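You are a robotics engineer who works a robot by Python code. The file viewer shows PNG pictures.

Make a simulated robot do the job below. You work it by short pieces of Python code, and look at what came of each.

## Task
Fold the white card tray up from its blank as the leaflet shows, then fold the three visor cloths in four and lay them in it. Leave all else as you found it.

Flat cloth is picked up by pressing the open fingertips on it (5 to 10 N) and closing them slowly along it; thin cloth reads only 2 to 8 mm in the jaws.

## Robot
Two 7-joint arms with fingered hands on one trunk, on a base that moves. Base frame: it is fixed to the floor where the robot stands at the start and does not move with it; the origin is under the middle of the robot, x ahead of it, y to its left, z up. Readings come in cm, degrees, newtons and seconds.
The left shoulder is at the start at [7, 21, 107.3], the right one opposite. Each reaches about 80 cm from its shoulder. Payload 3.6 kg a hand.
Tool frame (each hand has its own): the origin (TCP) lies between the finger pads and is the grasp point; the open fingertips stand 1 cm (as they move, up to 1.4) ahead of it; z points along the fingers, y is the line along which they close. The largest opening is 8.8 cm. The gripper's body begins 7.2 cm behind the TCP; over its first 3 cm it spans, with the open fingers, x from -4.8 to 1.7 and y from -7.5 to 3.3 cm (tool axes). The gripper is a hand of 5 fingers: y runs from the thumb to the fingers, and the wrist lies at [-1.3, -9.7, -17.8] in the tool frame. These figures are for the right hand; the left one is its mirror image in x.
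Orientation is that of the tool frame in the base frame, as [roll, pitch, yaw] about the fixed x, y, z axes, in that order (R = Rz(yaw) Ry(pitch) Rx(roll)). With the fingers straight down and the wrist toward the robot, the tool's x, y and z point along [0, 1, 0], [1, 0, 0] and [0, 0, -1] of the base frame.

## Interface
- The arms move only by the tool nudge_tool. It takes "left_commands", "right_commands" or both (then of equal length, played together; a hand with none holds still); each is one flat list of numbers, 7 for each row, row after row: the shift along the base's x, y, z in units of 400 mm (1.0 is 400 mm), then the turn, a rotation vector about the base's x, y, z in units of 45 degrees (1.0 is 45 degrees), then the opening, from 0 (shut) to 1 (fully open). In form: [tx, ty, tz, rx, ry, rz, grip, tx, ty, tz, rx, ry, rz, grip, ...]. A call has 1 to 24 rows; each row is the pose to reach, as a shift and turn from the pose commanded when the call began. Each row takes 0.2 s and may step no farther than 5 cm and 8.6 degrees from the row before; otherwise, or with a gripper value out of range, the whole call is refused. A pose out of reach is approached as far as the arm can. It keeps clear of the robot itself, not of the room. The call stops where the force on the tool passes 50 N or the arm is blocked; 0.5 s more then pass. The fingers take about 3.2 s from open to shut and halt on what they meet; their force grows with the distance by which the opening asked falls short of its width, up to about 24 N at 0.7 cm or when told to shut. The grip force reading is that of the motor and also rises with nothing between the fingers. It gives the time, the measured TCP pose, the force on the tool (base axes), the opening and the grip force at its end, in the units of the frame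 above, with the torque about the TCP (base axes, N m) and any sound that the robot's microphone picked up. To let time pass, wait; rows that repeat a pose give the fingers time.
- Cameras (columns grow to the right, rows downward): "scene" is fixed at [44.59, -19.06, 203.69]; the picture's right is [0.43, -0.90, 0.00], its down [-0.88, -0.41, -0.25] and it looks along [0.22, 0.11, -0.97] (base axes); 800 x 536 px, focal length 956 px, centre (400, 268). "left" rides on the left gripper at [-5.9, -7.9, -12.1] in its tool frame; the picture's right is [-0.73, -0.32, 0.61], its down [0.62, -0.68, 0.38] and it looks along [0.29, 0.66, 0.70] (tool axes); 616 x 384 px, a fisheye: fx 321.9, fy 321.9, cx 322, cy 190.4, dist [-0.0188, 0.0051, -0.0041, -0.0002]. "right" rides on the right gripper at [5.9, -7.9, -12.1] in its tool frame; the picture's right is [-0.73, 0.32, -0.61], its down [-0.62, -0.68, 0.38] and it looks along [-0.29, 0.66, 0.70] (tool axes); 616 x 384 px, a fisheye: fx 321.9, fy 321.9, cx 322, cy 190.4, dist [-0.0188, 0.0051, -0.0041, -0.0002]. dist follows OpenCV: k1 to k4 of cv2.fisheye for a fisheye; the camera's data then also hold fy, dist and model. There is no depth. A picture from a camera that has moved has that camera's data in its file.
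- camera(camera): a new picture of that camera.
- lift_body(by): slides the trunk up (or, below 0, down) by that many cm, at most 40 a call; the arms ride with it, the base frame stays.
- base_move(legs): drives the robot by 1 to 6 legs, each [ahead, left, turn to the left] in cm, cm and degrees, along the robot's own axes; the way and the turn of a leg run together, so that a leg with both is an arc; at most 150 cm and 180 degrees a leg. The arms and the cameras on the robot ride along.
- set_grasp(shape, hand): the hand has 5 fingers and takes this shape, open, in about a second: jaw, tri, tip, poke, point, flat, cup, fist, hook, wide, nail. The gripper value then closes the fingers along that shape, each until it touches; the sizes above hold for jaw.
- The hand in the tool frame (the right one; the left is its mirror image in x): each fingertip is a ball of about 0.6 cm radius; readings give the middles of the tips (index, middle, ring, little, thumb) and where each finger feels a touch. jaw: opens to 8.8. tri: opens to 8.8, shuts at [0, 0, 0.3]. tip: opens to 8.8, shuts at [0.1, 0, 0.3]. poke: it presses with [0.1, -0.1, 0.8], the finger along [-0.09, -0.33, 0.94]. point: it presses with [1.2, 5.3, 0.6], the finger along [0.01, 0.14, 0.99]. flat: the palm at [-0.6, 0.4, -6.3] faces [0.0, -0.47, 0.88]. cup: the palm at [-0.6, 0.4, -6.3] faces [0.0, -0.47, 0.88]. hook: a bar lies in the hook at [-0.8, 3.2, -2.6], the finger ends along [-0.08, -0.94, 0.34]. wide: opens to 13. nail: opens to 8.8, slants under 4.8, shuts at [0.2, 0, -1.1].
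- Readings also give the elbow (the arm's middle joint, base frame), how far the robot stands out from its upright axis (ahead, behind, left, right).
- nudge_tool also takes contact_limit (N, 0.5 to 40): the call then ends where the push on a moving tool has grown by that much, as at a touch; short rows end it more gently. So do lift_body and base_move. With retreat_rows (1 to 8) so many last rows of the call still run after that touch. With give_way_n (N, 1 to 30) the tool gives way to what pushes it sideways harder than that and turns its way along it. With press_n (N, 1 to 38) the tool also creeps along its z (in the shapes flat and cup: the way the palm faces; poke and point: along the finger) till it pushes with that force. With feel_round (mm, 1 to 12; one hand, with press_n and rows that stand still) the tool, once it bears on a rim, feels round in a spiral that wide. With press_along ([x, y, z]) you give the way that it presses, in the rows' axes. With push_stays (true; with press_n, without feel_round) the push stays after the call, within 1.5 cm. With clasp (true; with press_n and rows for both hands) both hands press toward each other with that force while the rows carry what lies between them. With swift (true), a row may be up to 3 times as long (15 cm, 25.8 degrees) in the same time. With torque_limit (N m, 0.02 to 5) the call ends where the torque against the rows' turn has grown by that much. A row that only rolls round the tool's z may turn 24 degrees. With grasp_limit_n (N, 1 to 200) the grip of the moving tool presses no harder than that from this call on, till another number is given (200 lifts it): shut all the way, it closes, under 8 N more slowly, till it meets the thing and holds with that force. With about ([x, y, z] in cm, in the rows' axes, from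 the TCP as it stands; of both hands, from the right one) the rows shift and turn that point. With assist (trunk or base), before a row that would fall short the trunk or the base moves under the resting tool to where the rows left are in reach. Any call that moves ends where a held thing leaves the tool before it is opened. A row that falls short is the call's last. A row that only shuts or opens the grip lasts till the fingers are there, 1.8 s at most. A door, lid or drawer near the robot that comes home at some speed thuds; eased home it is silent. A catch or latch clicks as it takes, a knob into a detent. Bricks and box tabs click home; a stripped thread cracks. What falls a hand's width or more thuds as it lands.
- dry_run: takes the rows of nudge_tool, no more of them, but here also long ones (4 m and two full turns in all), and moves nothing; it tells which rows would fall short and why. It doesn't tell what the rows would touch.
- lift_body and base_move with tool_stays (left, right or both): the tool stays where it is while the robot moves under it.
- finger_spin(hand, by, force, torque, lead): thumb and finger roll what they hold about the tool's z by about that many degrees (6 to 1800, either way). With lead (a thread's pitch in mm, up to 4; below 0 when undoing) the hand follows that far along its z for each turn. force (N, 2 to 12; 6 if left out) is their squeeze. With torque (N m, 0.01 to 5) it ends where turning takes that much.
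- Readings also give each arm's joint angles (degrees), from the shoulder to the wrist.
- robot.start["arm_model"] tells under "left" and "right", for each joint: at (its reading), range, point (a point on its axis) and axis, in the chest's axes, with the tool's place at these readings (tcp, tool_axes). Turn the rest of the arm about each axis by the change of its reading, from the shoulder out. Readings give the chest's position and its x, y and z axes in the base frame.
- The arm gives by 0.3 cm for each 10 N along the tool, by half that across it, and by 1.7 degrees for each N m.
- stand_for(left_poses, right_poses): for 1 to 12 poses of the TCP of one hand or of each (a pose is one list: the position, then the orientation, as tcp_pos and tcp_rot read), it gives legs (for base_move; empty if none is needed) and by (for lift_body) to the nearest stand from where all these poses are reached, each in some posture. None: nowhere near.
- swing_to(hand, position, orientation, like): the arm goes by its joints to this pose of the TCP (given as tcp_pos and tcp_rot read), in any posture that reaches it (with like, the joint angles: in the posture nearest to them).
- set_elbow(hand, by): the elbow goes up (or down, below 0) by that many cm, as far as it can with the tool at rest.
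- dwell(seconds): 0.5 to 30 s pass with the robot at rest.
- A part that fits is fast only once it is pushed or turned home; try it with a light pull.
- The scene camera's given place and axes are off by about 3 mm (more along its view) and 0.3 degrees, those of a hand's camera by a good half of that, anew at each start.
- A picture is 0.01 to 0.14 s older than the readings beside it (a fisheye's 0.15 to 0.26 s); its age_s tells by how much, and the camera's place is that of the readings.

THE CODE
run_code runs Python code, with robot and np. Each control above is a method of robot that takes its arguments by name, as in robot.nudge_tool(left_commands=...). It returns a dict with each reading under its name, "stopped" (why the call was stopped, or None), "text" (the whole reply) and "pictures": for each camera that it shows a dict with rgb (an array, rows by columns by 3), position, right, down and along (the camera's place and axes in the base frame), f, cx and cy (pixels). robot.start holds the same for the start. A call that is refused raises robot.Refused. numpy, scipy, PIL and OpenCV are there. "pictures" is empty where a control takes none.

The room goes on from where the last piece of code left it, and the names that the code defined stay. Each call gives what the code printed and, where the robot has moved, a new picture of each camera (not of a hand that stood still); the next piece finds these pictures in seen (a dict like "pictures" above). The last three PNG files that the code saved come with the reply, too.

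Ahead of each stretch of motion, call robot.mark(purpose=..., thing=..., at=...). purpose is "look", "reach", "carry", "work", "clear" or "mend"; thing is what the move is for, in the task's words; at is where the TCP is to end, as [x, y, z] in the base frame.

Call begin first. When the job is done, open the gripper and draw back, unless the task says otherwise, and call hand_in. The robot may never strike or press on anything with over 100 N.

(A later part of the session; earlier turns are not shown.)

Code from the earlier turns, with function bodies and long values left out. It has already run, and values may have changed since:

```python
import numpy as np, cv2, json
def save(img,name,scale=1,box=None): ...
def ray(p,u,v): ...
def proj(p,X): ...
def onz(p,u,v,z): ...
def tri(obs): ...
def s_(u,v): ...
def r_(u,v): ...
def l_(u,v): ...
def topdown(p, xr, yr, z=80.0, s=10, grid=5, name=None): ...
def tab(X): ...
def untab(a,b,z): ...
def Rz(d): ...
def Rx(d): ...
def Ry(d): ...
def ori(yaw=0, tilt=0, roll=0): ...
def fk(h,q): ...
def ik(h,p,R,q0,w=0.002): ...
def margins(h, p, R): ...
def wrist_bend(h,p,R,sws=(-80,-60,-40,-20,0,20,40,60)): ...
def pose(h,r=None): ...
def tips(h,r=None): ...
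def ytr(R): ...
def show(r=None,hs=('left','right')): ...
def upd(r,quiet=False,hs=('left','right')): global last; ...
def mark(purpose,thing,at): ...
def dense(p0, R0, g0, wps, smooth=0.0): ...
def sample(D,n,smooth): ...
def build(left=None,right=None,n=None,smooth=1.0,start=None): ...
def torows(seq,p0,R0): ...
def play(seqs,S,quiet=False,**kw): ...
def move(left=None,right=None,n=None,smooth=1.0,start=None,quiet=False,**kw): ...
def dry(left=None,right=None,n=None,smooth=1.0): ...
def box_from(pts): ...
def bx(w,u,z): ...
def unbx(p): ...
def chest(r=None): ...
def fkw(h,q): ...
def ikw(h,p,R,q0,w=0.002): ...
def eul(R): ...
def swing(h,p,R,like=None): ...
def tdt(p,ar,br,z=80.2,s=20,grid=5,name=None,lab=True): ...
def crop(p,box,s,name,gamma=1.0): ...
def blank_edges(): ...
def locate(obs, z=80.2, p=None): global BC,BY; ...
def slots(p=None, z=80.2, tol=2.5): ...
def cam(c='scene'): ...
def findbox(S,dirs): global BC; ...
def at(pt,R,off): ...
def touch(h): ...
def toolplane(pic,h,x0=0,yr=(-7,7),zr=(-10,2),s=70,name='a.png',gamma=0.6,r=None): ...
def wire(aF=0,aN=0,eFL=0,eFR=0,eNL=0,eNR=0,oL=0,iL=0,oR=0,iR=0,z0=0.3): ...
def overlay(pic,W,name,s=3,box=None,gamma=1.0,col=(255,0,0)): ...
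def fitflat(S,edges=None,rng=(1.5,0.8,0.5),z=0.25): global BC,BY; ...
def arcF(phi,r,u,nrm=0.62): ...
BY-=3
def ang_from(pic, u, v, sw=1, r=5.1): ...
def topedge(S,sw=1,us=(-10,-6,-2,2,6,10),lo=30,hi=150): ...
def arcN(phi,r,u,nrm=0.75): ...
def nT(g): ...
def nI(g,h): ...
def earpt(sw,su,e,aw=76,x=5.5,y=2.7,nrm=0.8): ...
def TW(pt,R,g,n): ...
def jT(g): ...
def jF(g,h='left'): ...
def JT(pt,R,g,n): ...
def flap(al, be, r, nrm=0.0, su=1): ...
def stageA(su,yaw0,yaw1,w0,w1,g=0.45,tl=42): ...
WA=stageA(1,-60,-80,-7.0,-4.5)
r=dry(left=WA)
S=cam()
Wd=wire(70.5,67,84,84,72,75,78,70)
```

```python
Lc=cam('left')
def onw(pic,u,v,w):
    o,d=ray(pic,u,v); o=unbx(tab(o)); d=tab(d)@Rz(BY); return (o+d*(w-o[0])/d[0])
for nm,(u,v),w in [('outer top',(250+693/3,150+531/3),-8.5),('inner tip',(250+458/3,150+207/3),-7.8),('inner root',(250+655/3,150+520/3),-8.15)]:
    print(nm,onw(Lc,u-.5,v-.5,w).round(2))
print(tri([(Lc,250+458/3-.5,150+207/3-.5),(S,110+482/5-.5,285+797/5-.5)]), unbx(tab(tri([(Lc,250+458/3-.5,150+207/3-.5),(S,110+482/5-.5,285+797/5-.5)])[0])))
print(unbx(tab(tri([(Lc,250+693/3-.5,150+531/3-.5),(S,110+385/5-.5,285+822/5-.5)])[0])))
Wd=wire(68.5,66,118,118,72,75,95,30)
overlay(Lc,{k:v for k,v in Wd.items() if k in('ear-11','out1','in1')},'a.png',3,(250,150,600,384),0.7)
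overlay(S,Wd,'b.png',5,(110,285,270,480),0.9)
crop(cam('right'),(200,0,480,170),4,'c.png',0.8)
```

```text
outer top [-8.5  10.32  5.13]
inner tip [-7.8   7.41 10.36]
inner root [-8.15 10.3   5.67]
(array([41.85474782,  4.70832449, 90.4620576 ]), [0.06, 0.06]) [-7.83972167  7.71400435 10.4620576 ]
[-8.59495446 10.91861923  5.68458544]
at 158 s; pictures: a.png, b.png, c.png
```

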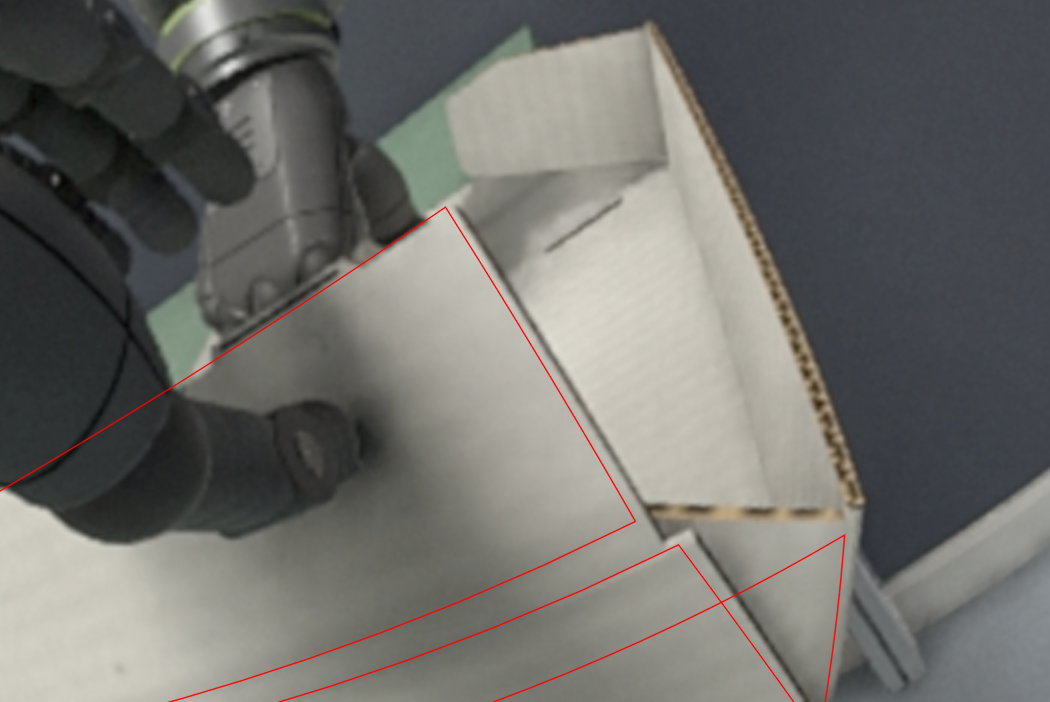

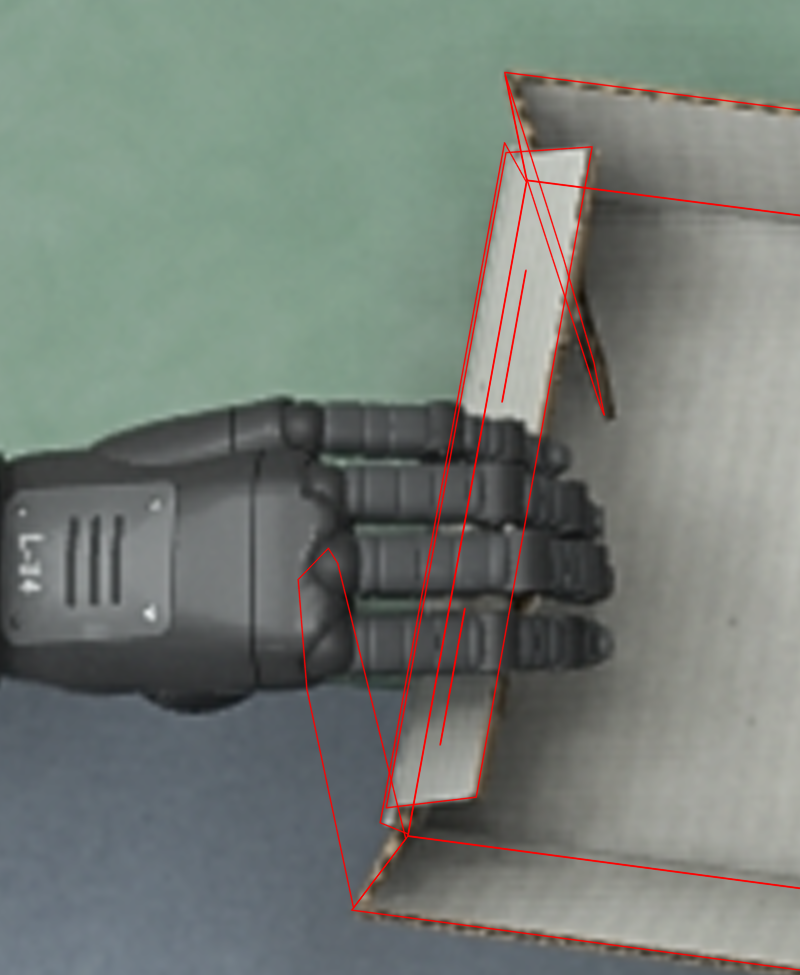

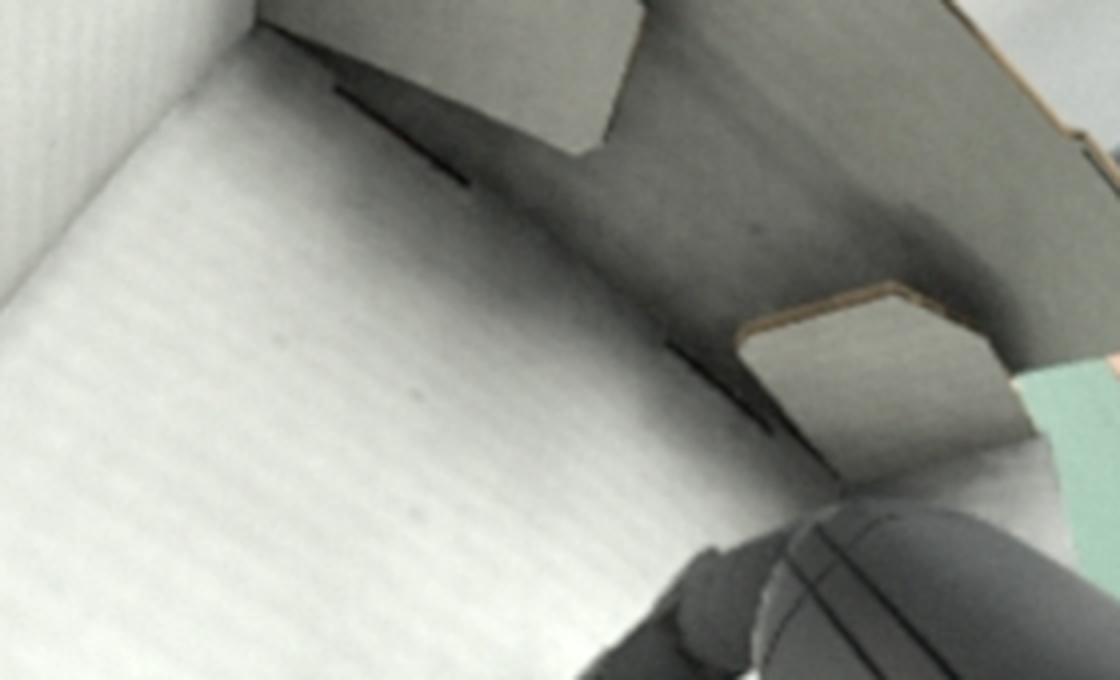

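```python
def FW(uz,w0,R,g,n,h='left'):
    # middle-finger row at (u,z), thumb plane at w0
    off=jF(g,h)*[0,1,1]; return (at(bx(w0,uz[0],uz[1]),R,off),R,g,n)
def pinch(F,T,w0,su,n,dg=0.0):
    F=np.array(F);T=np.array(T); d=F-T; L=np.linalg.norm(d); tl=np.degrees(np.arctan2(d[1],-d[0]*su)); g=(L-1.3)/8.75+dg
    R=ori(BY-90*su,tl); return (at(bx(w0,*((F+T)/2)),R,[0,0,0.28]),R,max(g,0),n)
w0=-0.7
R1=ori(BY-82,42); R2=ori(BY-90,40)
Wr=[JT((-4.4,13.0,9.3),R1,0.45,-1.5),JT((-4.2,16.6,8.4),R1,0.45,-1.5),JT((-3.8,19.6,6.9),R1,0.45,-1.5),JT((-2.2,24.6,6.9),ori(BY-87,41),0.45,-2),JT((-1,25.4,4.4),R2,0.45,-1.5),JT((w0,24.6,2.9),R2,0.45,-1.5)]
B1=[FW(flap(al,be,3.9,0.72),w0,ori(BY-90,tl),g,-n) for al,be,tl,g,n in [(48,2,40,0.45,1.5),(60,7,40,0.45,1.5),(72,11,40,0.47,1.5),(83,15,39,0.5,1.5),(92,20,38,0.55,1.5),(95,28,37,0.58,1.5)]]
B1+=[pinch(flap(93,38,3.9,0.7),(12.5,3.9),w0,1,-2),pinch(flap(91,48,3.9,0.7),(12.35,3.7),w0,1,-2)]
B2=[pinch(flap(90,be,r,0.65),(12.3,zt),w0,1,-2.5) for be,r,zt in [(58,3.85,3.5),(68,3.75,3.2),(77,3.65,2.85)]]
for w in B1+B2: print(unbx(w[0]).round(1),ytr(w[1])[1],round(w[2],2),'thumb',unbx(w[0]+w[1]@jT(w[2])).round(1))
r=dry(left=Wr+B1+B2)
if 'every row' in r['text']:
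    mark('reach','left inner wall of the tray',Wr[-1][0]); move(left=Wr); touch('left'); print(unbx(tips('left')).round(2)[[1,4]])
    S=cam(); overlay(S,wire(68.5,66,75,75,72,75,46,2),'b.png',5,(90,285,250,480),0.9)
```

```text
[-0.7 20.7  5.9] 40.0 0.45 thumb [-0.7 22.6  4.1]
[-0.7 18.5  7.6] 40.0 0.45 thumb [-0.7 20.3  5.7]
[-0.7 16.   8.4] 40.0 0.47 thumb [-0.7 17.9  6.5]
[-0.7 13.6  8.6] 39.0 0.5 thumb [-0.7 15.7  6.6]
[-0.7 11.6  8. ] 38.0 0.55 thumb [-0.7 13.9  5.9]
[-0.7 10.4  7. ] 37.0 0.58 thumb [-0.7 12.8  4.9]
[-0.7 10.   6. ] 34.3 0.59 thumb [-0.7 12.6  4. ]
[-0.7  9.8  5.2] 25.8 0.53 thumb [-0.7 12.4  3.8]
[-0.7  9.9  4.5] 15.3 0.45 thumb [-0.7 12.3  3.6]
[-0.7 10.1  3.7] 5.7 0.36 thumb [-0.7 12.3  3.2]
[-0.7 10.5  3.1] -0.9 0.26 thumb [-0.7 12.3  2.9]
30 rows: every row is in reach
left fingertips at the last pose, as now bent (base frame): [[48.2, 6.8, 82.7], [49.5, 7.2, 82.6], [50.9, 7.7, 83.0], [52.2, 7.8, 84.0], [47.0, 12.0, 82.9]]
t 160.8 stopped None | robot [10.53, 2.71, 20.2] chest z 122.29
  * right_still pressing with 22
  * right_touch [[0.24, 3.76, 0.45], None, None, None, [-0.48, -3.81, 0.41]]
  * left joints allow a turn about the tool's z of [230.0, -190.0]
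  left [48.69  4.21 84.66] [-92.5  40.2   0. ] F [ 0.1 -0.7  0.2] w 3.84 gf 0.1 elb [ 33.  41. 106.] q [43, 50, -84, 95, -23, 41, 64]
  no touch
[[ 0.23 20.4   6.07]
 [-0.6  24.41  2.76]]
at 161 s; pictures: scene, left, b.png
```

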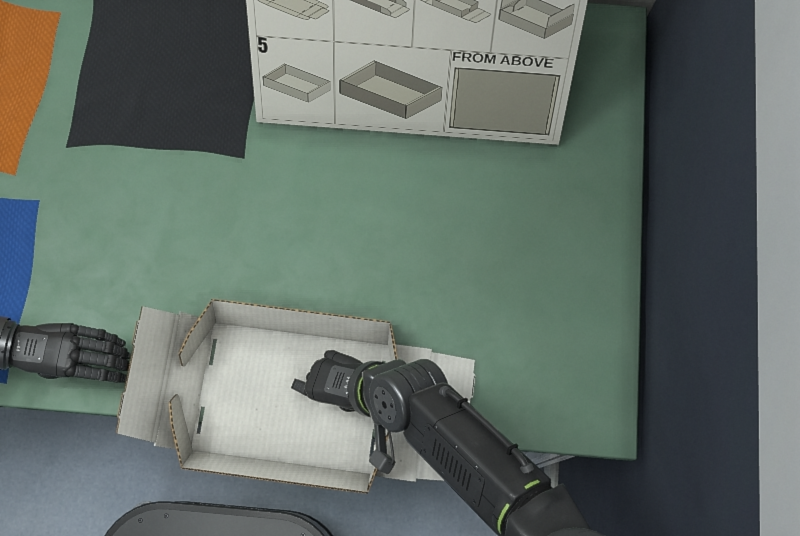

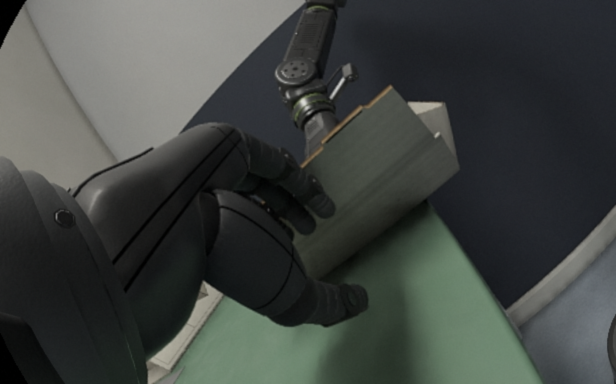

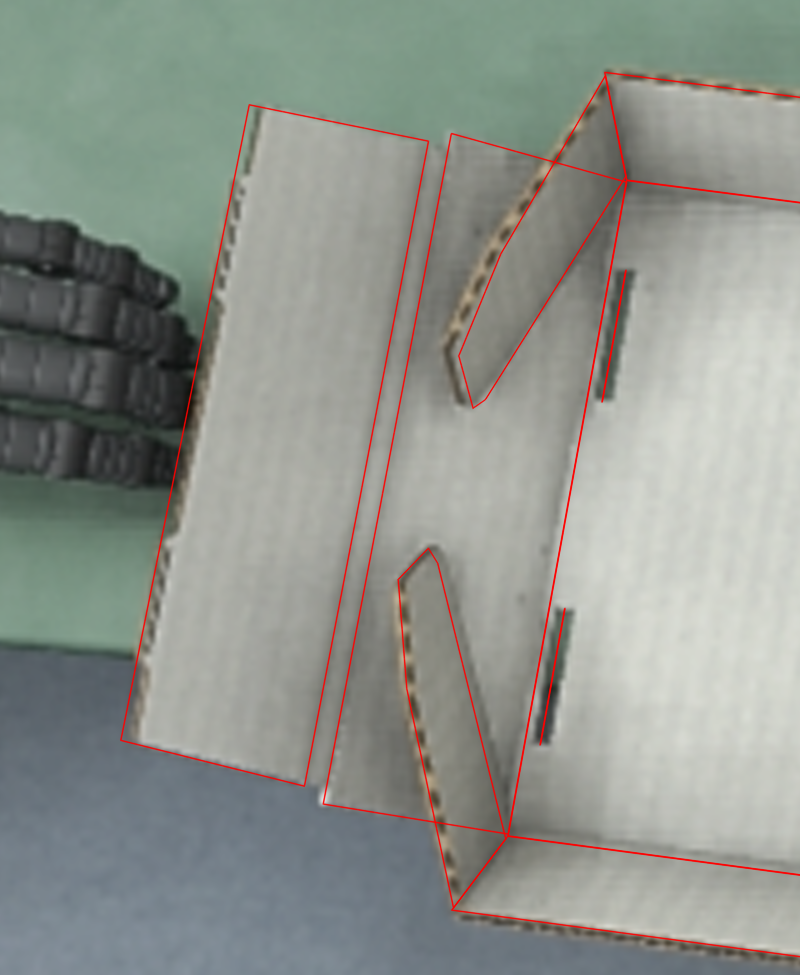

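```python
mark('work','left inner wall of the tray',B1[-1][0])
move(left=B1,smooth=0.5,contact_limit=14); touch('left'); print(unbx(tips('left')).round(2))
S=cam(); print('far',topedge(S,us=(-6,0,6)),'near',topedge(S,-1,us=(-6,0,6)))
Wd=wire(75,73,90,90,72,75,91,96)
overlay(S,Wd,'b.png',5,(110,285,290,480),0.9); crop(cam('right'),(200,0,480,170),4,'c.png',0.8)
```

```text
t 167.7 stopped None | robot [10.53, 2.71, 20.2] chest z 122.3
  * left_touch [[-0.78, 2.97, 1.03], [0.87, 2.92, 0.88], None, None, None]
  * right_still pressing with 22
  * right_touch [[0.22, 3.78, 0.37], None, None, None, [-0.58, -3.81, 0.41]]
  * left joints allow a turn about the tool's z of [260.0, -140.0]
  left [48.06 -8.47 85.58] [-92.9  26.4   0. ] F [-1.2  2.9  9.7] w 4.84 gf 0.0 elb [ 44.  33. 111.] q [69, 31, -111, 101, -33, 11, 91]
  touch idx off [-0.33  0.08  0.73] box [-1.5   6.78  5.98] centre [-1.17  7.18  6.6 ]
  touch mid off [-0.07 -0.14  0.68] box [0.15 6.89 6.09] centre [0.22 7.06 6.76]
[[-1.17  7.18  6.6 ]
 [ 0.22  7.06  6.76]
 [ 1.67  7.28  6.93]
 [ 2.9   7.54  7.88]
 [-0.74 12.62  3.93]]
far [(-6, 65.0), (0, 65.0), (6, 65.5)] near [(-6, 66.5), (0, 66.5), (6, 66.5)]
at 168 s; pictures: scene, left, b.png, c.png
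```

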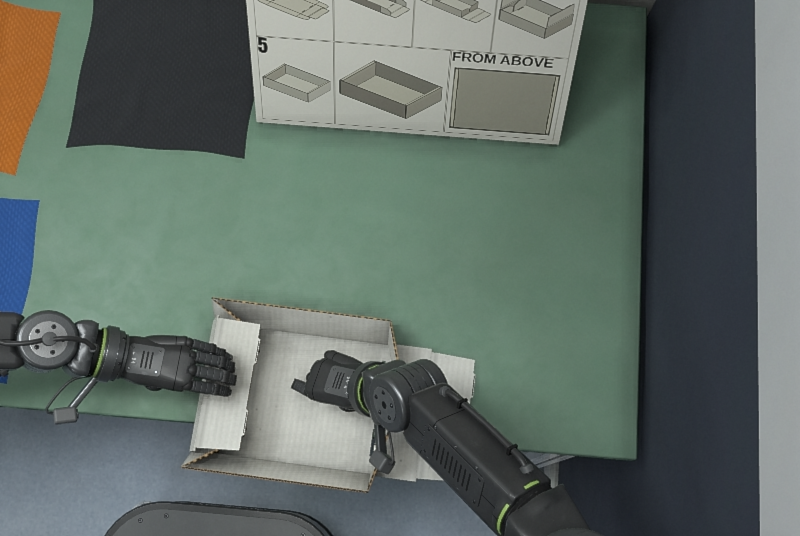

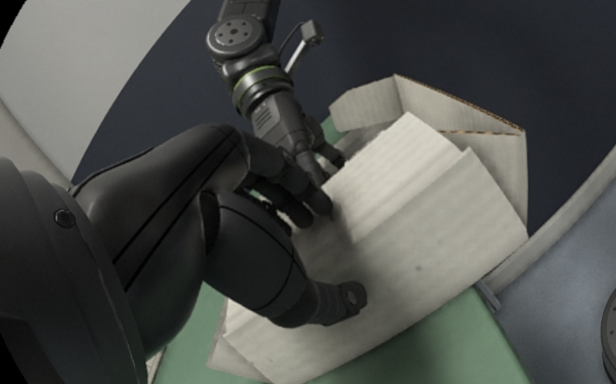

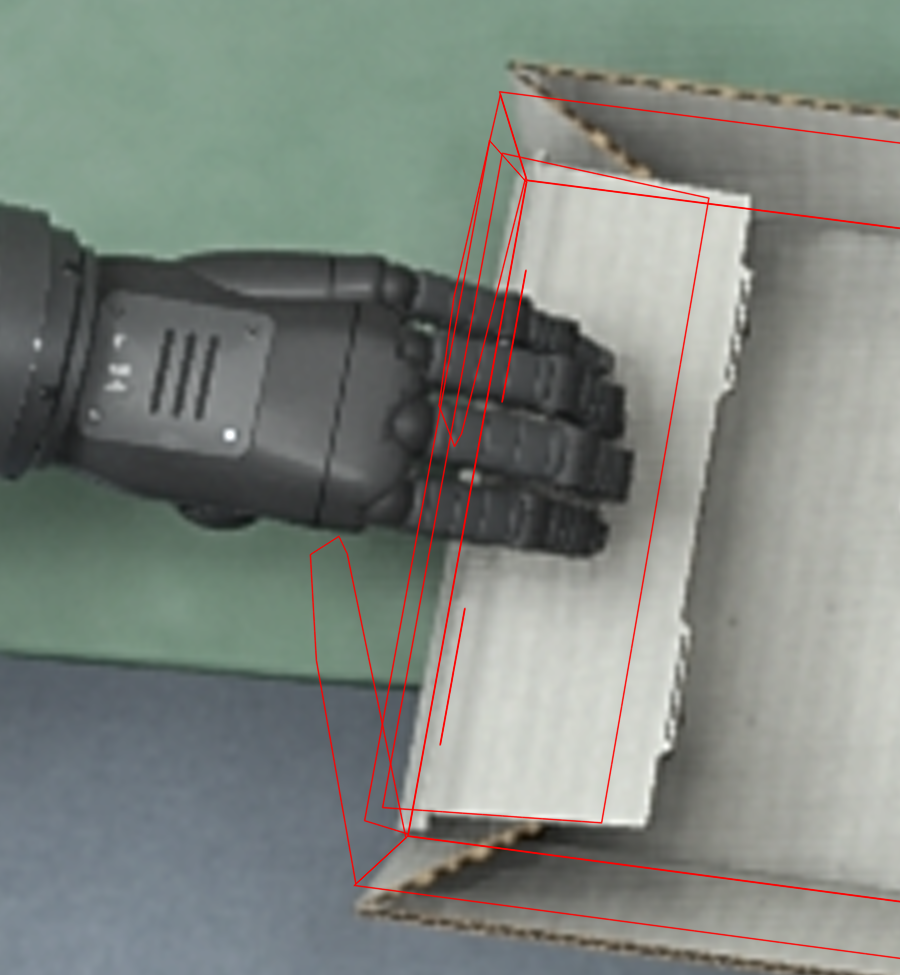

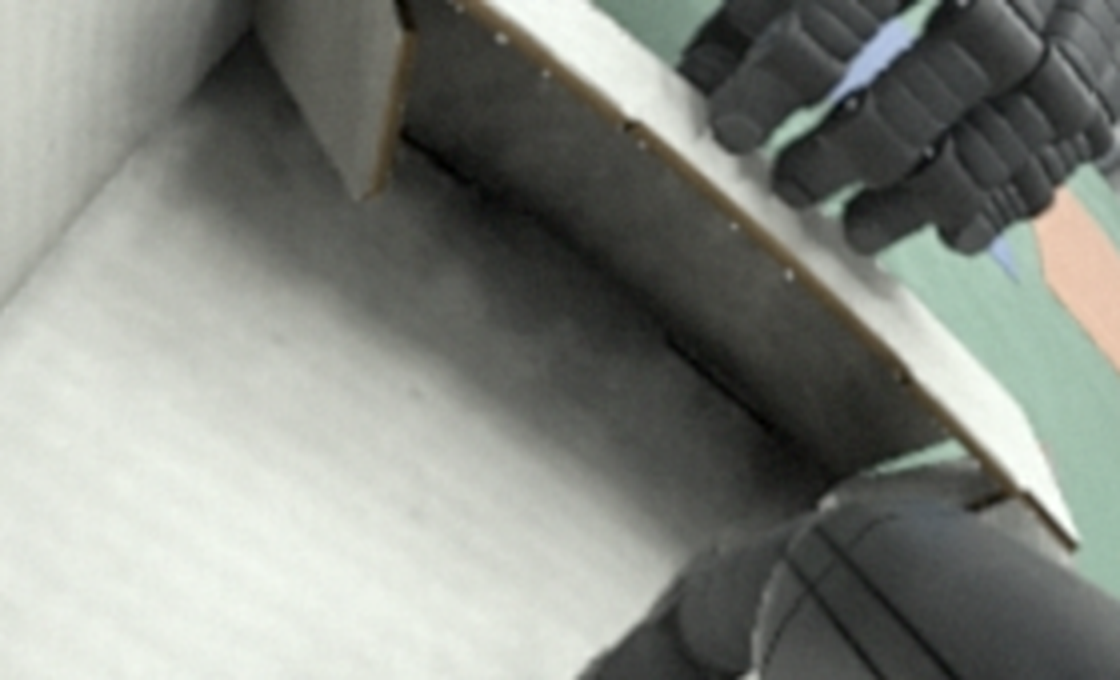

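```python
P1=[FW((6.45,6.62),w0,ori(BY-90,27),0.62,-2),FW((6.3,6.6),w0,ori(BY-90,29),0.82,-3.5),FW((6.3,6.6),w0,ori(BY-90,31),1.0,-3.5),FW((6.3,6.6),w0,ori(BY-90,31),1.0,-1)]
P2=[FW(flap(90,38,3.9,0.6),w0,ori(BY-90,35),1.0,-3),FW(flap(82,37,3.9,0.6),w0,ori(BY-90,38),1.0,-3)]
r=dry(left=P1+P2)
if 'every row' in r['text']:
    mark('mend','left inner wall of the tray',P2[-1][0])
    move(left=P1,smooth=0.5); touch('left'); print(unbx(tips('left')).round(2)[[0,1,4]])
    move(left=P2,smooth=0.5); touch('left'); print(unbx(tips('left')).round(2)[[0,1,4]])
    S=cam(); print('far',topedge(S,us=(-6,0,6)),'near',topedge(S,-1,us=(-6,0,6)))
    overlay(S,wire(67,66,98,98,72,75,82,74),'b.png',5,(110,285,290,480),0.9); crop(cam('right'),(200,0,480,170),4,'c.png',0.8)
```

```text
16 rows: every row is in reach
left fingertips at the last pose, as now bent (base frame): [[47.4, 9.1, 86.6], [48.8, 9.5, 86.8], [50.0, 10.1, 86.9], [51.1, 11.0, 87.8], [46.4, 13.9, 82.9]]
t 170.4 stopped None | robot [10.54, 2.71, 20.2] chest z 122.29
  * left_touch [[-0.55, 5.04, 0.6], [0.93, 5.5, 0.83], None, None, None]
  * right_still pressing with 22
  * right_touch [[0.33, 3.9, 0.35], None, None, None, [-0.38, -3.72, 0.37]]
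  * left joints allow a turn about the tool's z of [250.0, -110.0]
  left [48.11 -7.82 84.14] [-92.9  30.6   0.3] F [ 0.6 -1.5  5.2] w 8.62 gf 0.1 elb [ 41.  34. 108.] q [58, 34, -102, 98, -33, 16, 83]
  touch idx off [ 0.05 -0.15  0.53] box [-1.26  5.91  6.19] centre [-1.31  6.05  6.72]
  touch mid off [0.03 0.07 0.54] box [0.22 5.4  6.23] centre [0.19 5.73 6.66]
[[-1.31  6.05  6.72]
 [ 0.19  5.73  6.66]
 [-0.65 14.82  1.47]]
t 172.2 stopped None | robot [10.53, 2.71, 20.2] chest z 122.29
  * left_touch [None, [0.92, 5.01, 0.99], None, None, None]
  * right_still pressing with 22
  * right_touch [[0.3, 3.82, 0.38], None, None, None, [-0.49, -3.67, 0.4]]
  * left joints allow a turn about the tool's z of [240.0, -120.0]
  left [48.18 -5.41 85.26] [-92.8  37.9  -0.1] F [-0.2 -0.7  0.9] w 8.71 gf 0.1 elb [ 38.  36. 105.] q [49, 39, -91, 97, -29, 26, 74]
  touch mid off [0.07 0.21 0.62] box [0.17 8.4  7.55] centre [0.1  8.95 7.92]
[[-1.2   8.96  8.15]
 [ 0.1   8.95  7.92]
 [-0.7  16.85  2.07]]
far [(-6, 65.0), (0, 65.0), (6, 65.0)] near [(-6, 66.0), (0, 66.0), (6, 66.0)]
at 172 s; pictures: scene, left, b.png, c.png
```

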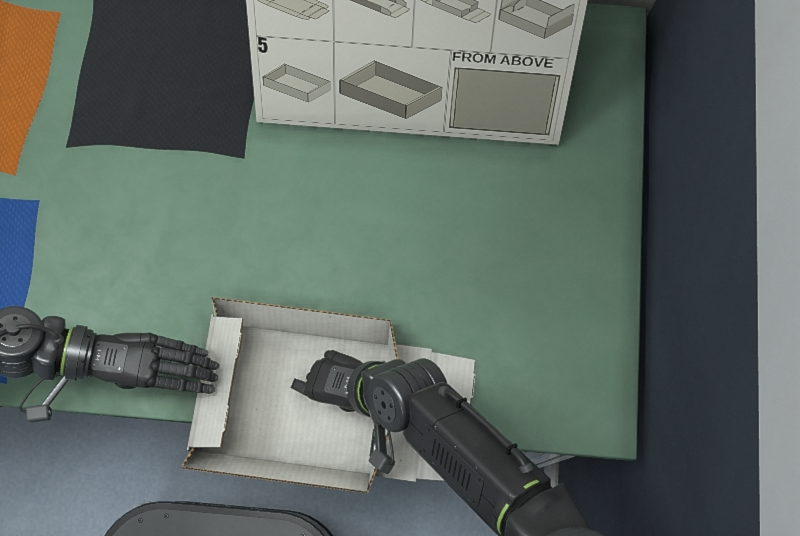

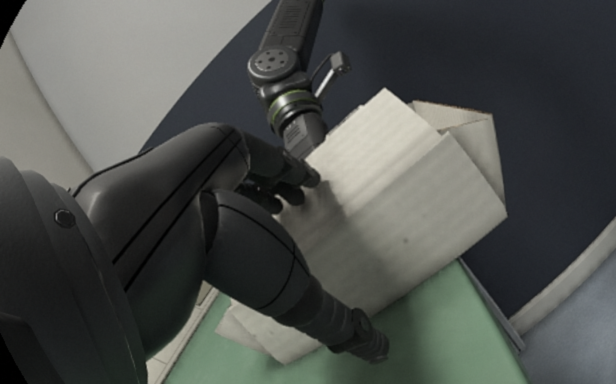

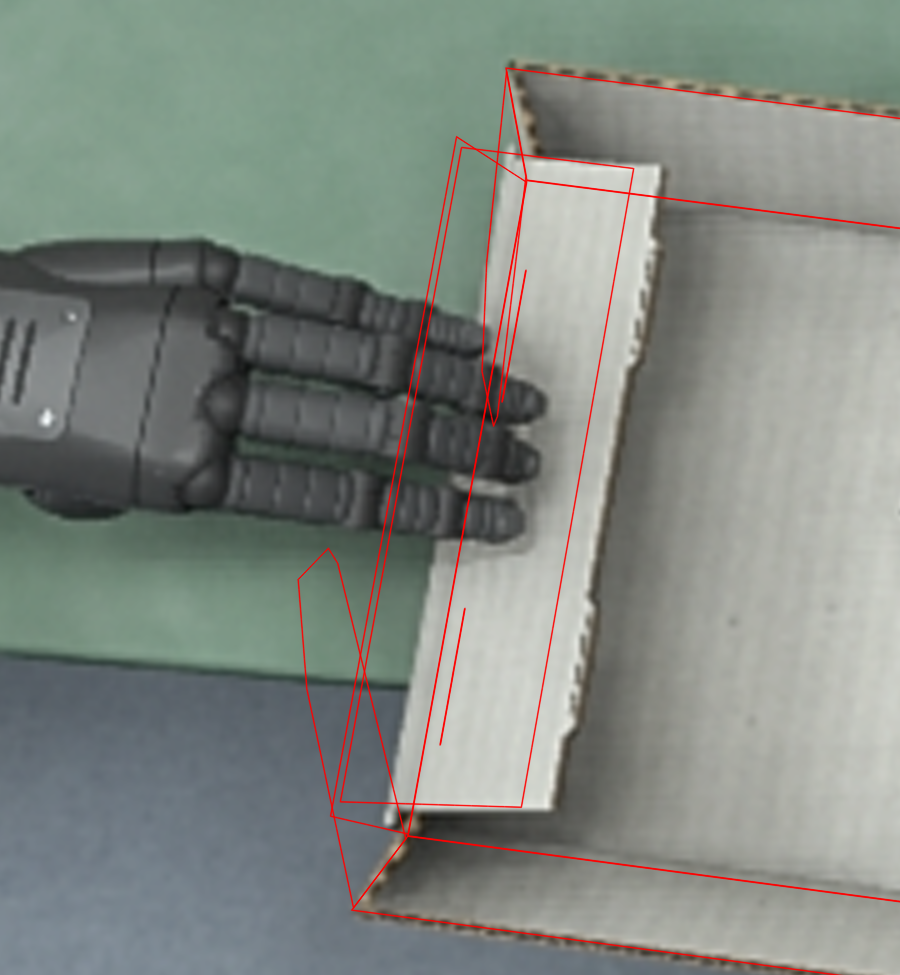

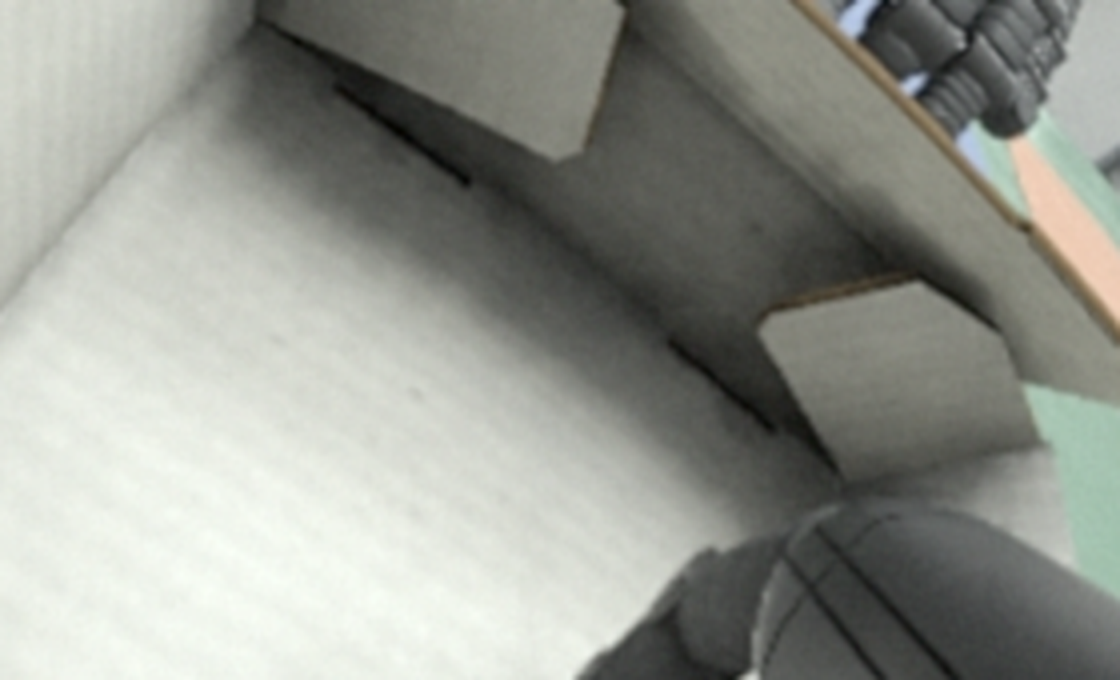

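```python
Q1=[FW(flap(80,23,4.1,0.65),w0,ori(BY-90,40),1.0,-3)]
Q2=[FW(flap(al,be,r,0.6),w0,ori(BY-90,tl),1.0,-n) for al,be,r,tl,n in [(84,26,4.75,42,2),(86,33,4.75,41,2),(86,40,4.7,37,2),(85,46,4.6,32,2)]]
for w in Q1+Q2: print('fingers',unbx(w[0]+w[1]@jF(1.0)).round(1),'thumb',unbx(w[0]+w[1]@jT(w[2])).round(1))
mark('work','left inner wall of the tray',Q2[-1][0])
move(left=Q1+Q2,smooth=0.5); touch('left'); print(unbx(tips('left')).round(2)[[0,1,4]])
S=cam(); print('far',topedge(S,us=(-6,0,6)),'near',topedge(S,-1,us=(-6,0,6)))
overlay(S,wire(70,70,98,98,72,75,88,90),'b.png',5,(110,285,290,480),0.9); crop(cam('right'),(200,0,480,170),4,'c.png',0.8)
```

```text
fingers [ 0.2 10.5  9.9] thumb [-0.7 18.3  3.5]
fingers [0.2 8.9 9.9] thumb [-0.7 16.5  3.3]
fingers [0.2 7.7 8.9] thumb [-0.7 15.4  2.5]
fingers [0.2 7.1 7.9] thumb [-0.7 15.3  2. ]
fingers [0.2 7.  6.9] thumb [-0.7 15.7  1.8]
t 175.1 stopped None | robot [10.53, 2.71, 20.2] chest z 122.3
  * left_touch [[-0.46, 4.92, 0.69], [0.8, 5.67, 0.76], None, None, None]
  * right_still pressing with 22
  * right_touch [[0.21, 3.83, 0.37], None, None, None, [-0.54, -3.72, 0.47]]
  * left joints allow a turn about the tool's z of [250.0, -150.0]
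  left [48.16 -6.97 84.81] [-92.5  32.4   0.4] F [ 0.1 -0.9  7.1] w 8.8 gf 0.1 elb [ 40.  35. 107.] q [57, 36, -100, 99, -32, 18, 80]
  touch idx off [ 0.1  -0.09  0.5 ] box [-1.12  6.88  6.86] centre [-1.23  7.07  7.33]
  touch mid off [-0.07  0.35  0.57] box [0.14 6.21 7.21] centre [0.2  6.81 7.5 ]
[[-1.23  7.07  7.33]
 [ 0.2   6.81  7.5 ]
 [-0.67 15.58  2.01]]
far [(-6, 68.0), (0, 68.0), (6, 68.0)] near [(-6, 69.0), (0, 69.0), (6, 69.0)]
at 175 s; pictures: scene, left, b.png, c.png
```

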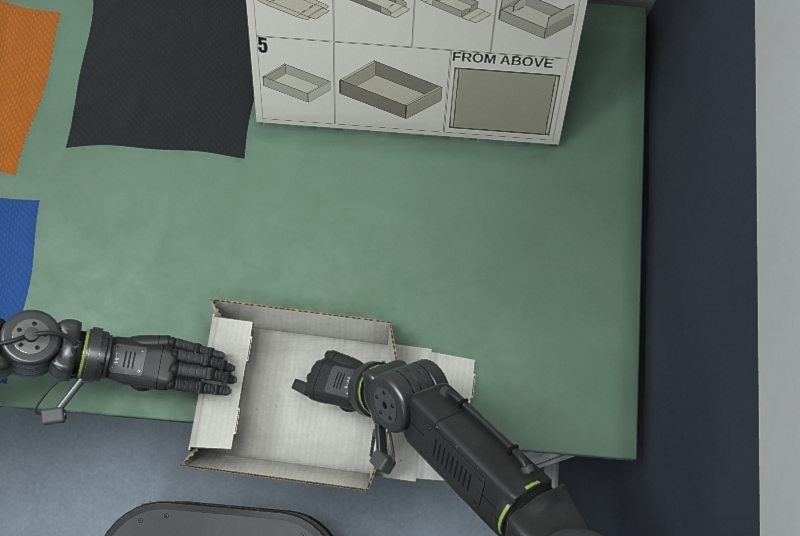

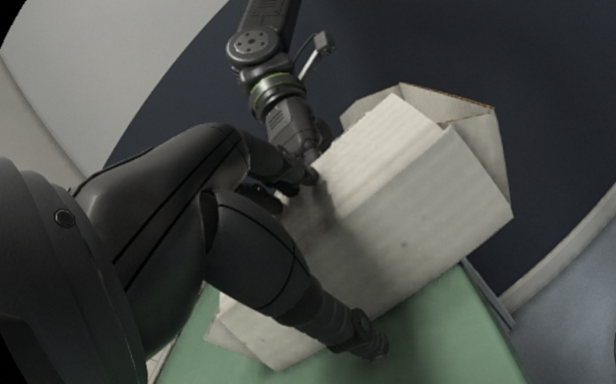

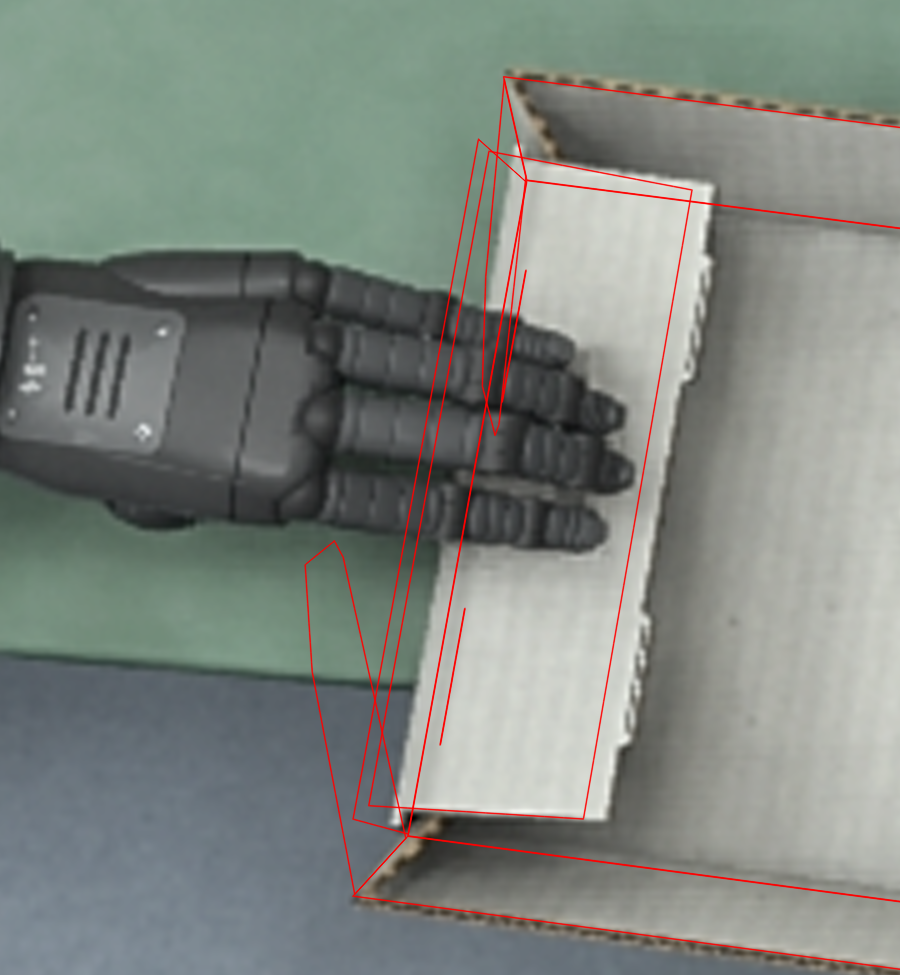

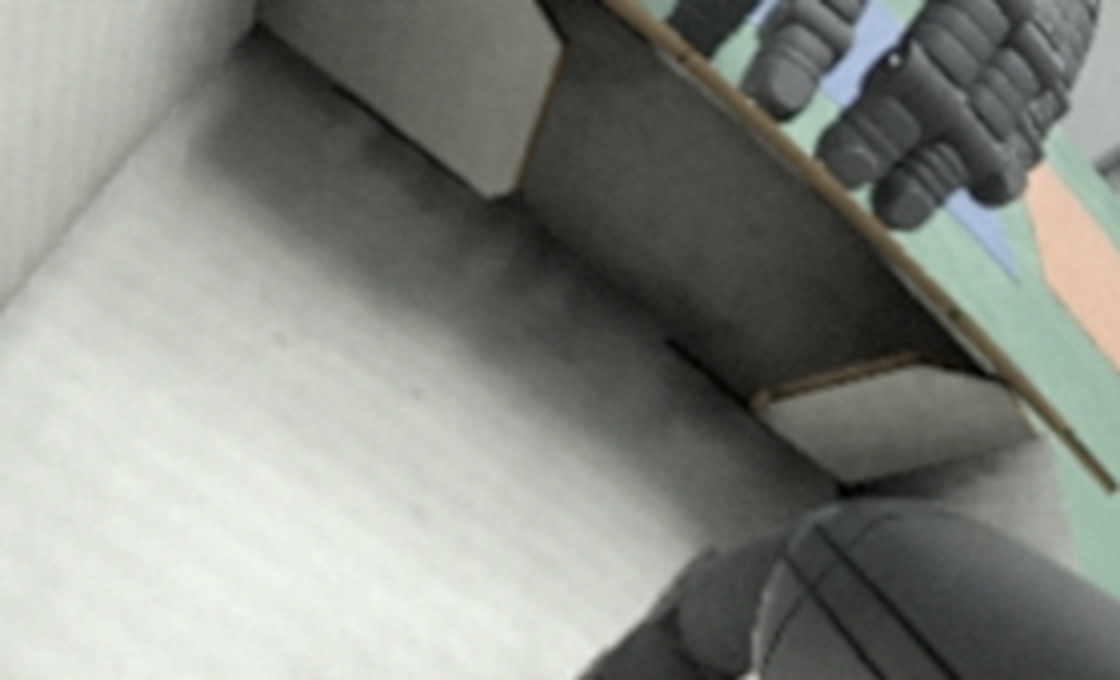

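```python
Q3=[FW((8.0,6.75),w0,ori(BY-90,32),1.0,-3),FW((8.7,6.3),w0,ori(BY-90,29),1.0,-3)]
mark('work','left inner wall of the tray',Q3[-1][0])
move(left=Q3,smooth=0.5); touch('left'); print(unbx(tips('left')).round(2)[[0,1,4]])
S=cam(); print('far',topedge(S,us=(-6,0,6)),'near',topedge(S,-1,us=(-6,0,6)))
overlay(S,wire(72,72,105,105,72,75,85,95),'b.png',5,(110,285,290,480),0.9); crop(cam('right'),(200,0,480,170),4,'c.png',0.8)
```

```text
t 176.9 stopped None | robot [10.53, 2.71, 20.2] chest z 122.3
  * left_touch [[-0.58, 4.73, 0.61], [0.97, 5.6, 0.88], None, None, None]
  * right_still pressing with 22
  * right_touch [[0.29, 3.82, 0.38], None, None, None, [-0.48, -3.71, 0.42]]
  * left joints allow a turn about the tool's z of [250.0, -150.0]
  left [48.24 -5.29 84.41] [-92.9  29.5  -0.2] F [-0.2 -4.  12.9] w 8.77 gf 0.1 elb [ 40.  36. 109.] q [60, 37, -103, 100, -32, 19, 83]
  touch idx off [-0.14 -0.13  0.47] box [-1.27  8.67  6.21] centre [-1.13  8.79  6.68]
  touch mid off [0.09 0.32 0.62] box [0.27 7.77 6.4 ] centre [0.19 8.35 6.78]
[[-1.13  8.79  6.68]
 [ 0.19  8.35  6.78]
 [-0.63 17.4   1.82]]
far [(-6, 69.5), (0, 69.5), (6, 70.0)] near [(-6, 70.5), (0, 71.0), (6, 71.0)]
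at 177 s; pictures: scene, left, b.png, c.png
```

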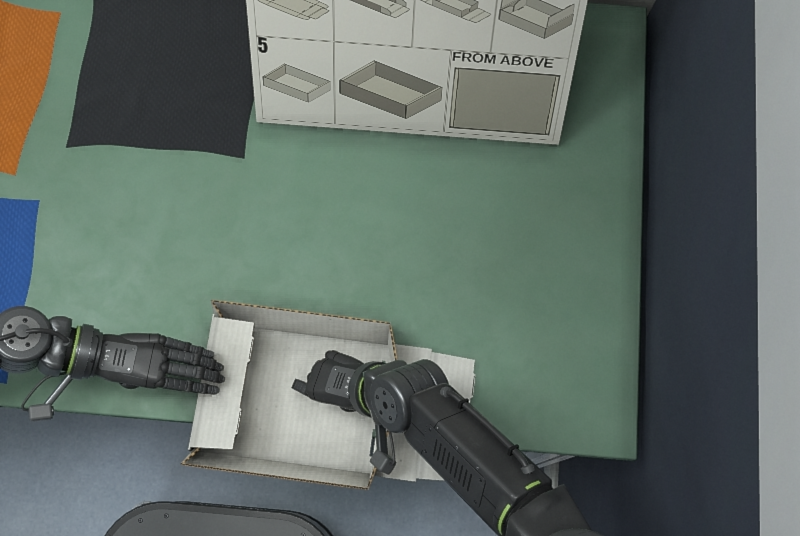

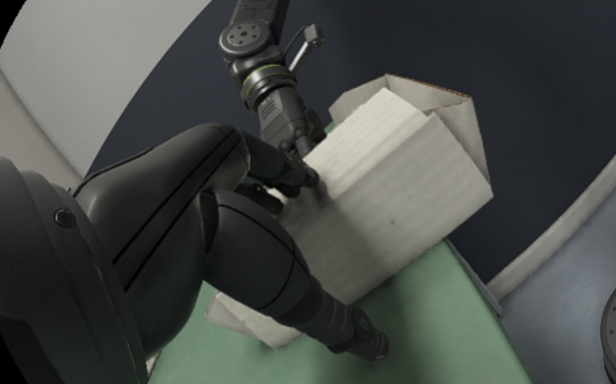

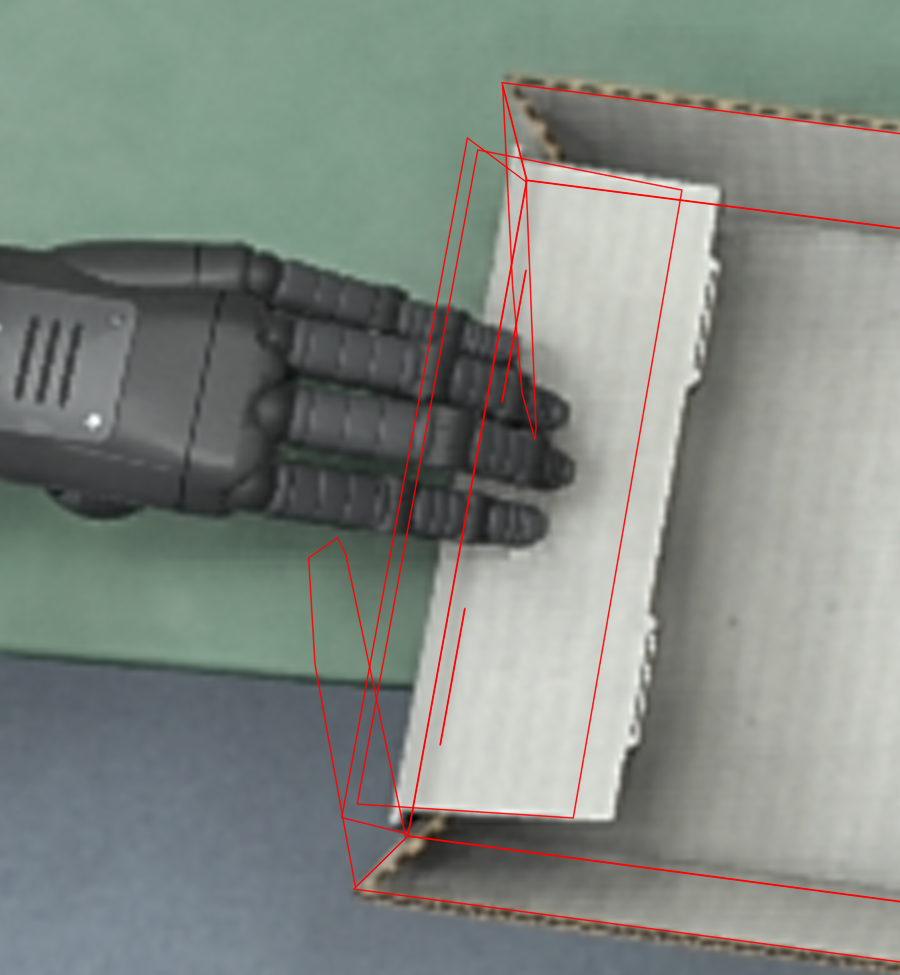

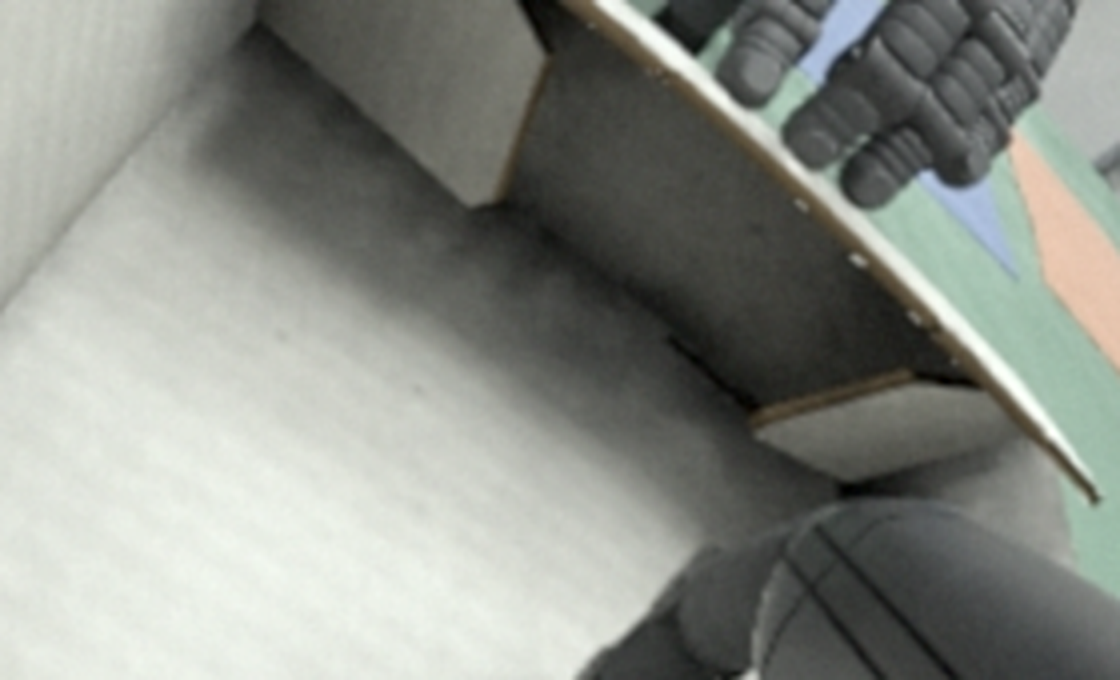

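```python
R1_=[FW((8.2,7.7),w0,ori(BY-90,31),0.93,-2),FW(flap(96,31,4.2,0.72),w0,ori(BY-90,32),0.78,-3)]
R2_=[pinch(flap(96,42,4.25,0.68),(12.7,3.75),w0,1,-3),pinch(flap(94,50,4.25,0.62),(12.45,3.6),w0,1,-3),pinch(flap(91,58,4.15,0.55),(12.35,3.45),w0,1,-3)]
for w in R1_+R2_: print('fingers',unbx(w[0]+w[1]@jF(w[2])).round(1),'thumb',unbx(w[0]+w[1]@jT(w[2])).round(1),round(w[2],2),ytr(w[1])[1])
mark('work','left inner wall of the tray',R2_[-1][0])
move(left=R1_,smooth=0.5,quiet=True)
move(left=R2_,smooth=0.5,contact_limit=20); touch('left'); print(unbx(tips('left')).round(2)[[0,1,2,4]])
S=cam(); print('far',topedge(S,us=(-6,0,6)),'near',topedge(S,-1,us=(-6,0,6)))
overlay(S,wire(80,80,100,100,72,75,91,112),'b.png',5,(110,285,290,480),0.9); crop(cam('right'),(200,0,480,170),4,'c.png',0.8)
```

```text
fingers [0.2 8.2 7.7] thumb [-0.7 16.4  3. ] 0.93 31.0
fingers [0.2 7.  8.4] thumb [-0.7 13.9  4.2] 0.78 32.0
fingers [0.2 6.3 6.7] thumb [-0.7 12.8  3.8] 0.66 24.7
fingers [0.2 6.4 5.6] thumb [-0.7 12.5  3.7] 0.58 18.0
fingers [0.2 7.  4.6] thumb [-0.7 12.4  3.5] 0.48 11.8
t 180.5 stopped stopped in row 6 (left hand): the force on the tool changed by as much as was asked; the commanded pose now lies on the row's line, as far along as the tool got | robot [10.53, 2.71, 20.2] chest z 122.27
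  * left_touch [None, [0.73, 3.06, 1.04], None, None, None]
  * right_still pressing with 22
  * right_touch [[0.25, 3.81, 0.41], None, None, None, [-0.38, -3.63, 0.45]]
  * left joints allow a turn about the tool's z of [270.0, -140.0]
  * stopped in row 6 (left hand) the force on the tool changed by as much as was asked; the commanded pose now lies on the row's line, as far along as the tool got
  left [48.11 -8.81 86.18] [-92.4  24.7   0.4] F [0.3 1.5 4.7] w 5.15 gf 0.0 elb [ 45.  32. 113.] q [73, 29, -115, 103, -32, 7, 93]
  touch mid off [-0.2   0.01  0.75] box [0.11 6.35 6.52] centre [0.3  6.68 7.2 ]
[[-1.19  6.42  7.15]
 [ 0.3   6.68  7.2 ]
 [ 1.72  6.65  7.48]
 [-0.63 12.4   4.59]]
far [(-6, 70.0), (0, 70.0), (6, 70.5)] near [(-6, 71.5), (0, 71.5), (6, 71.5)]
at 180 s; pictures: scene, left, b.png, c.png
```

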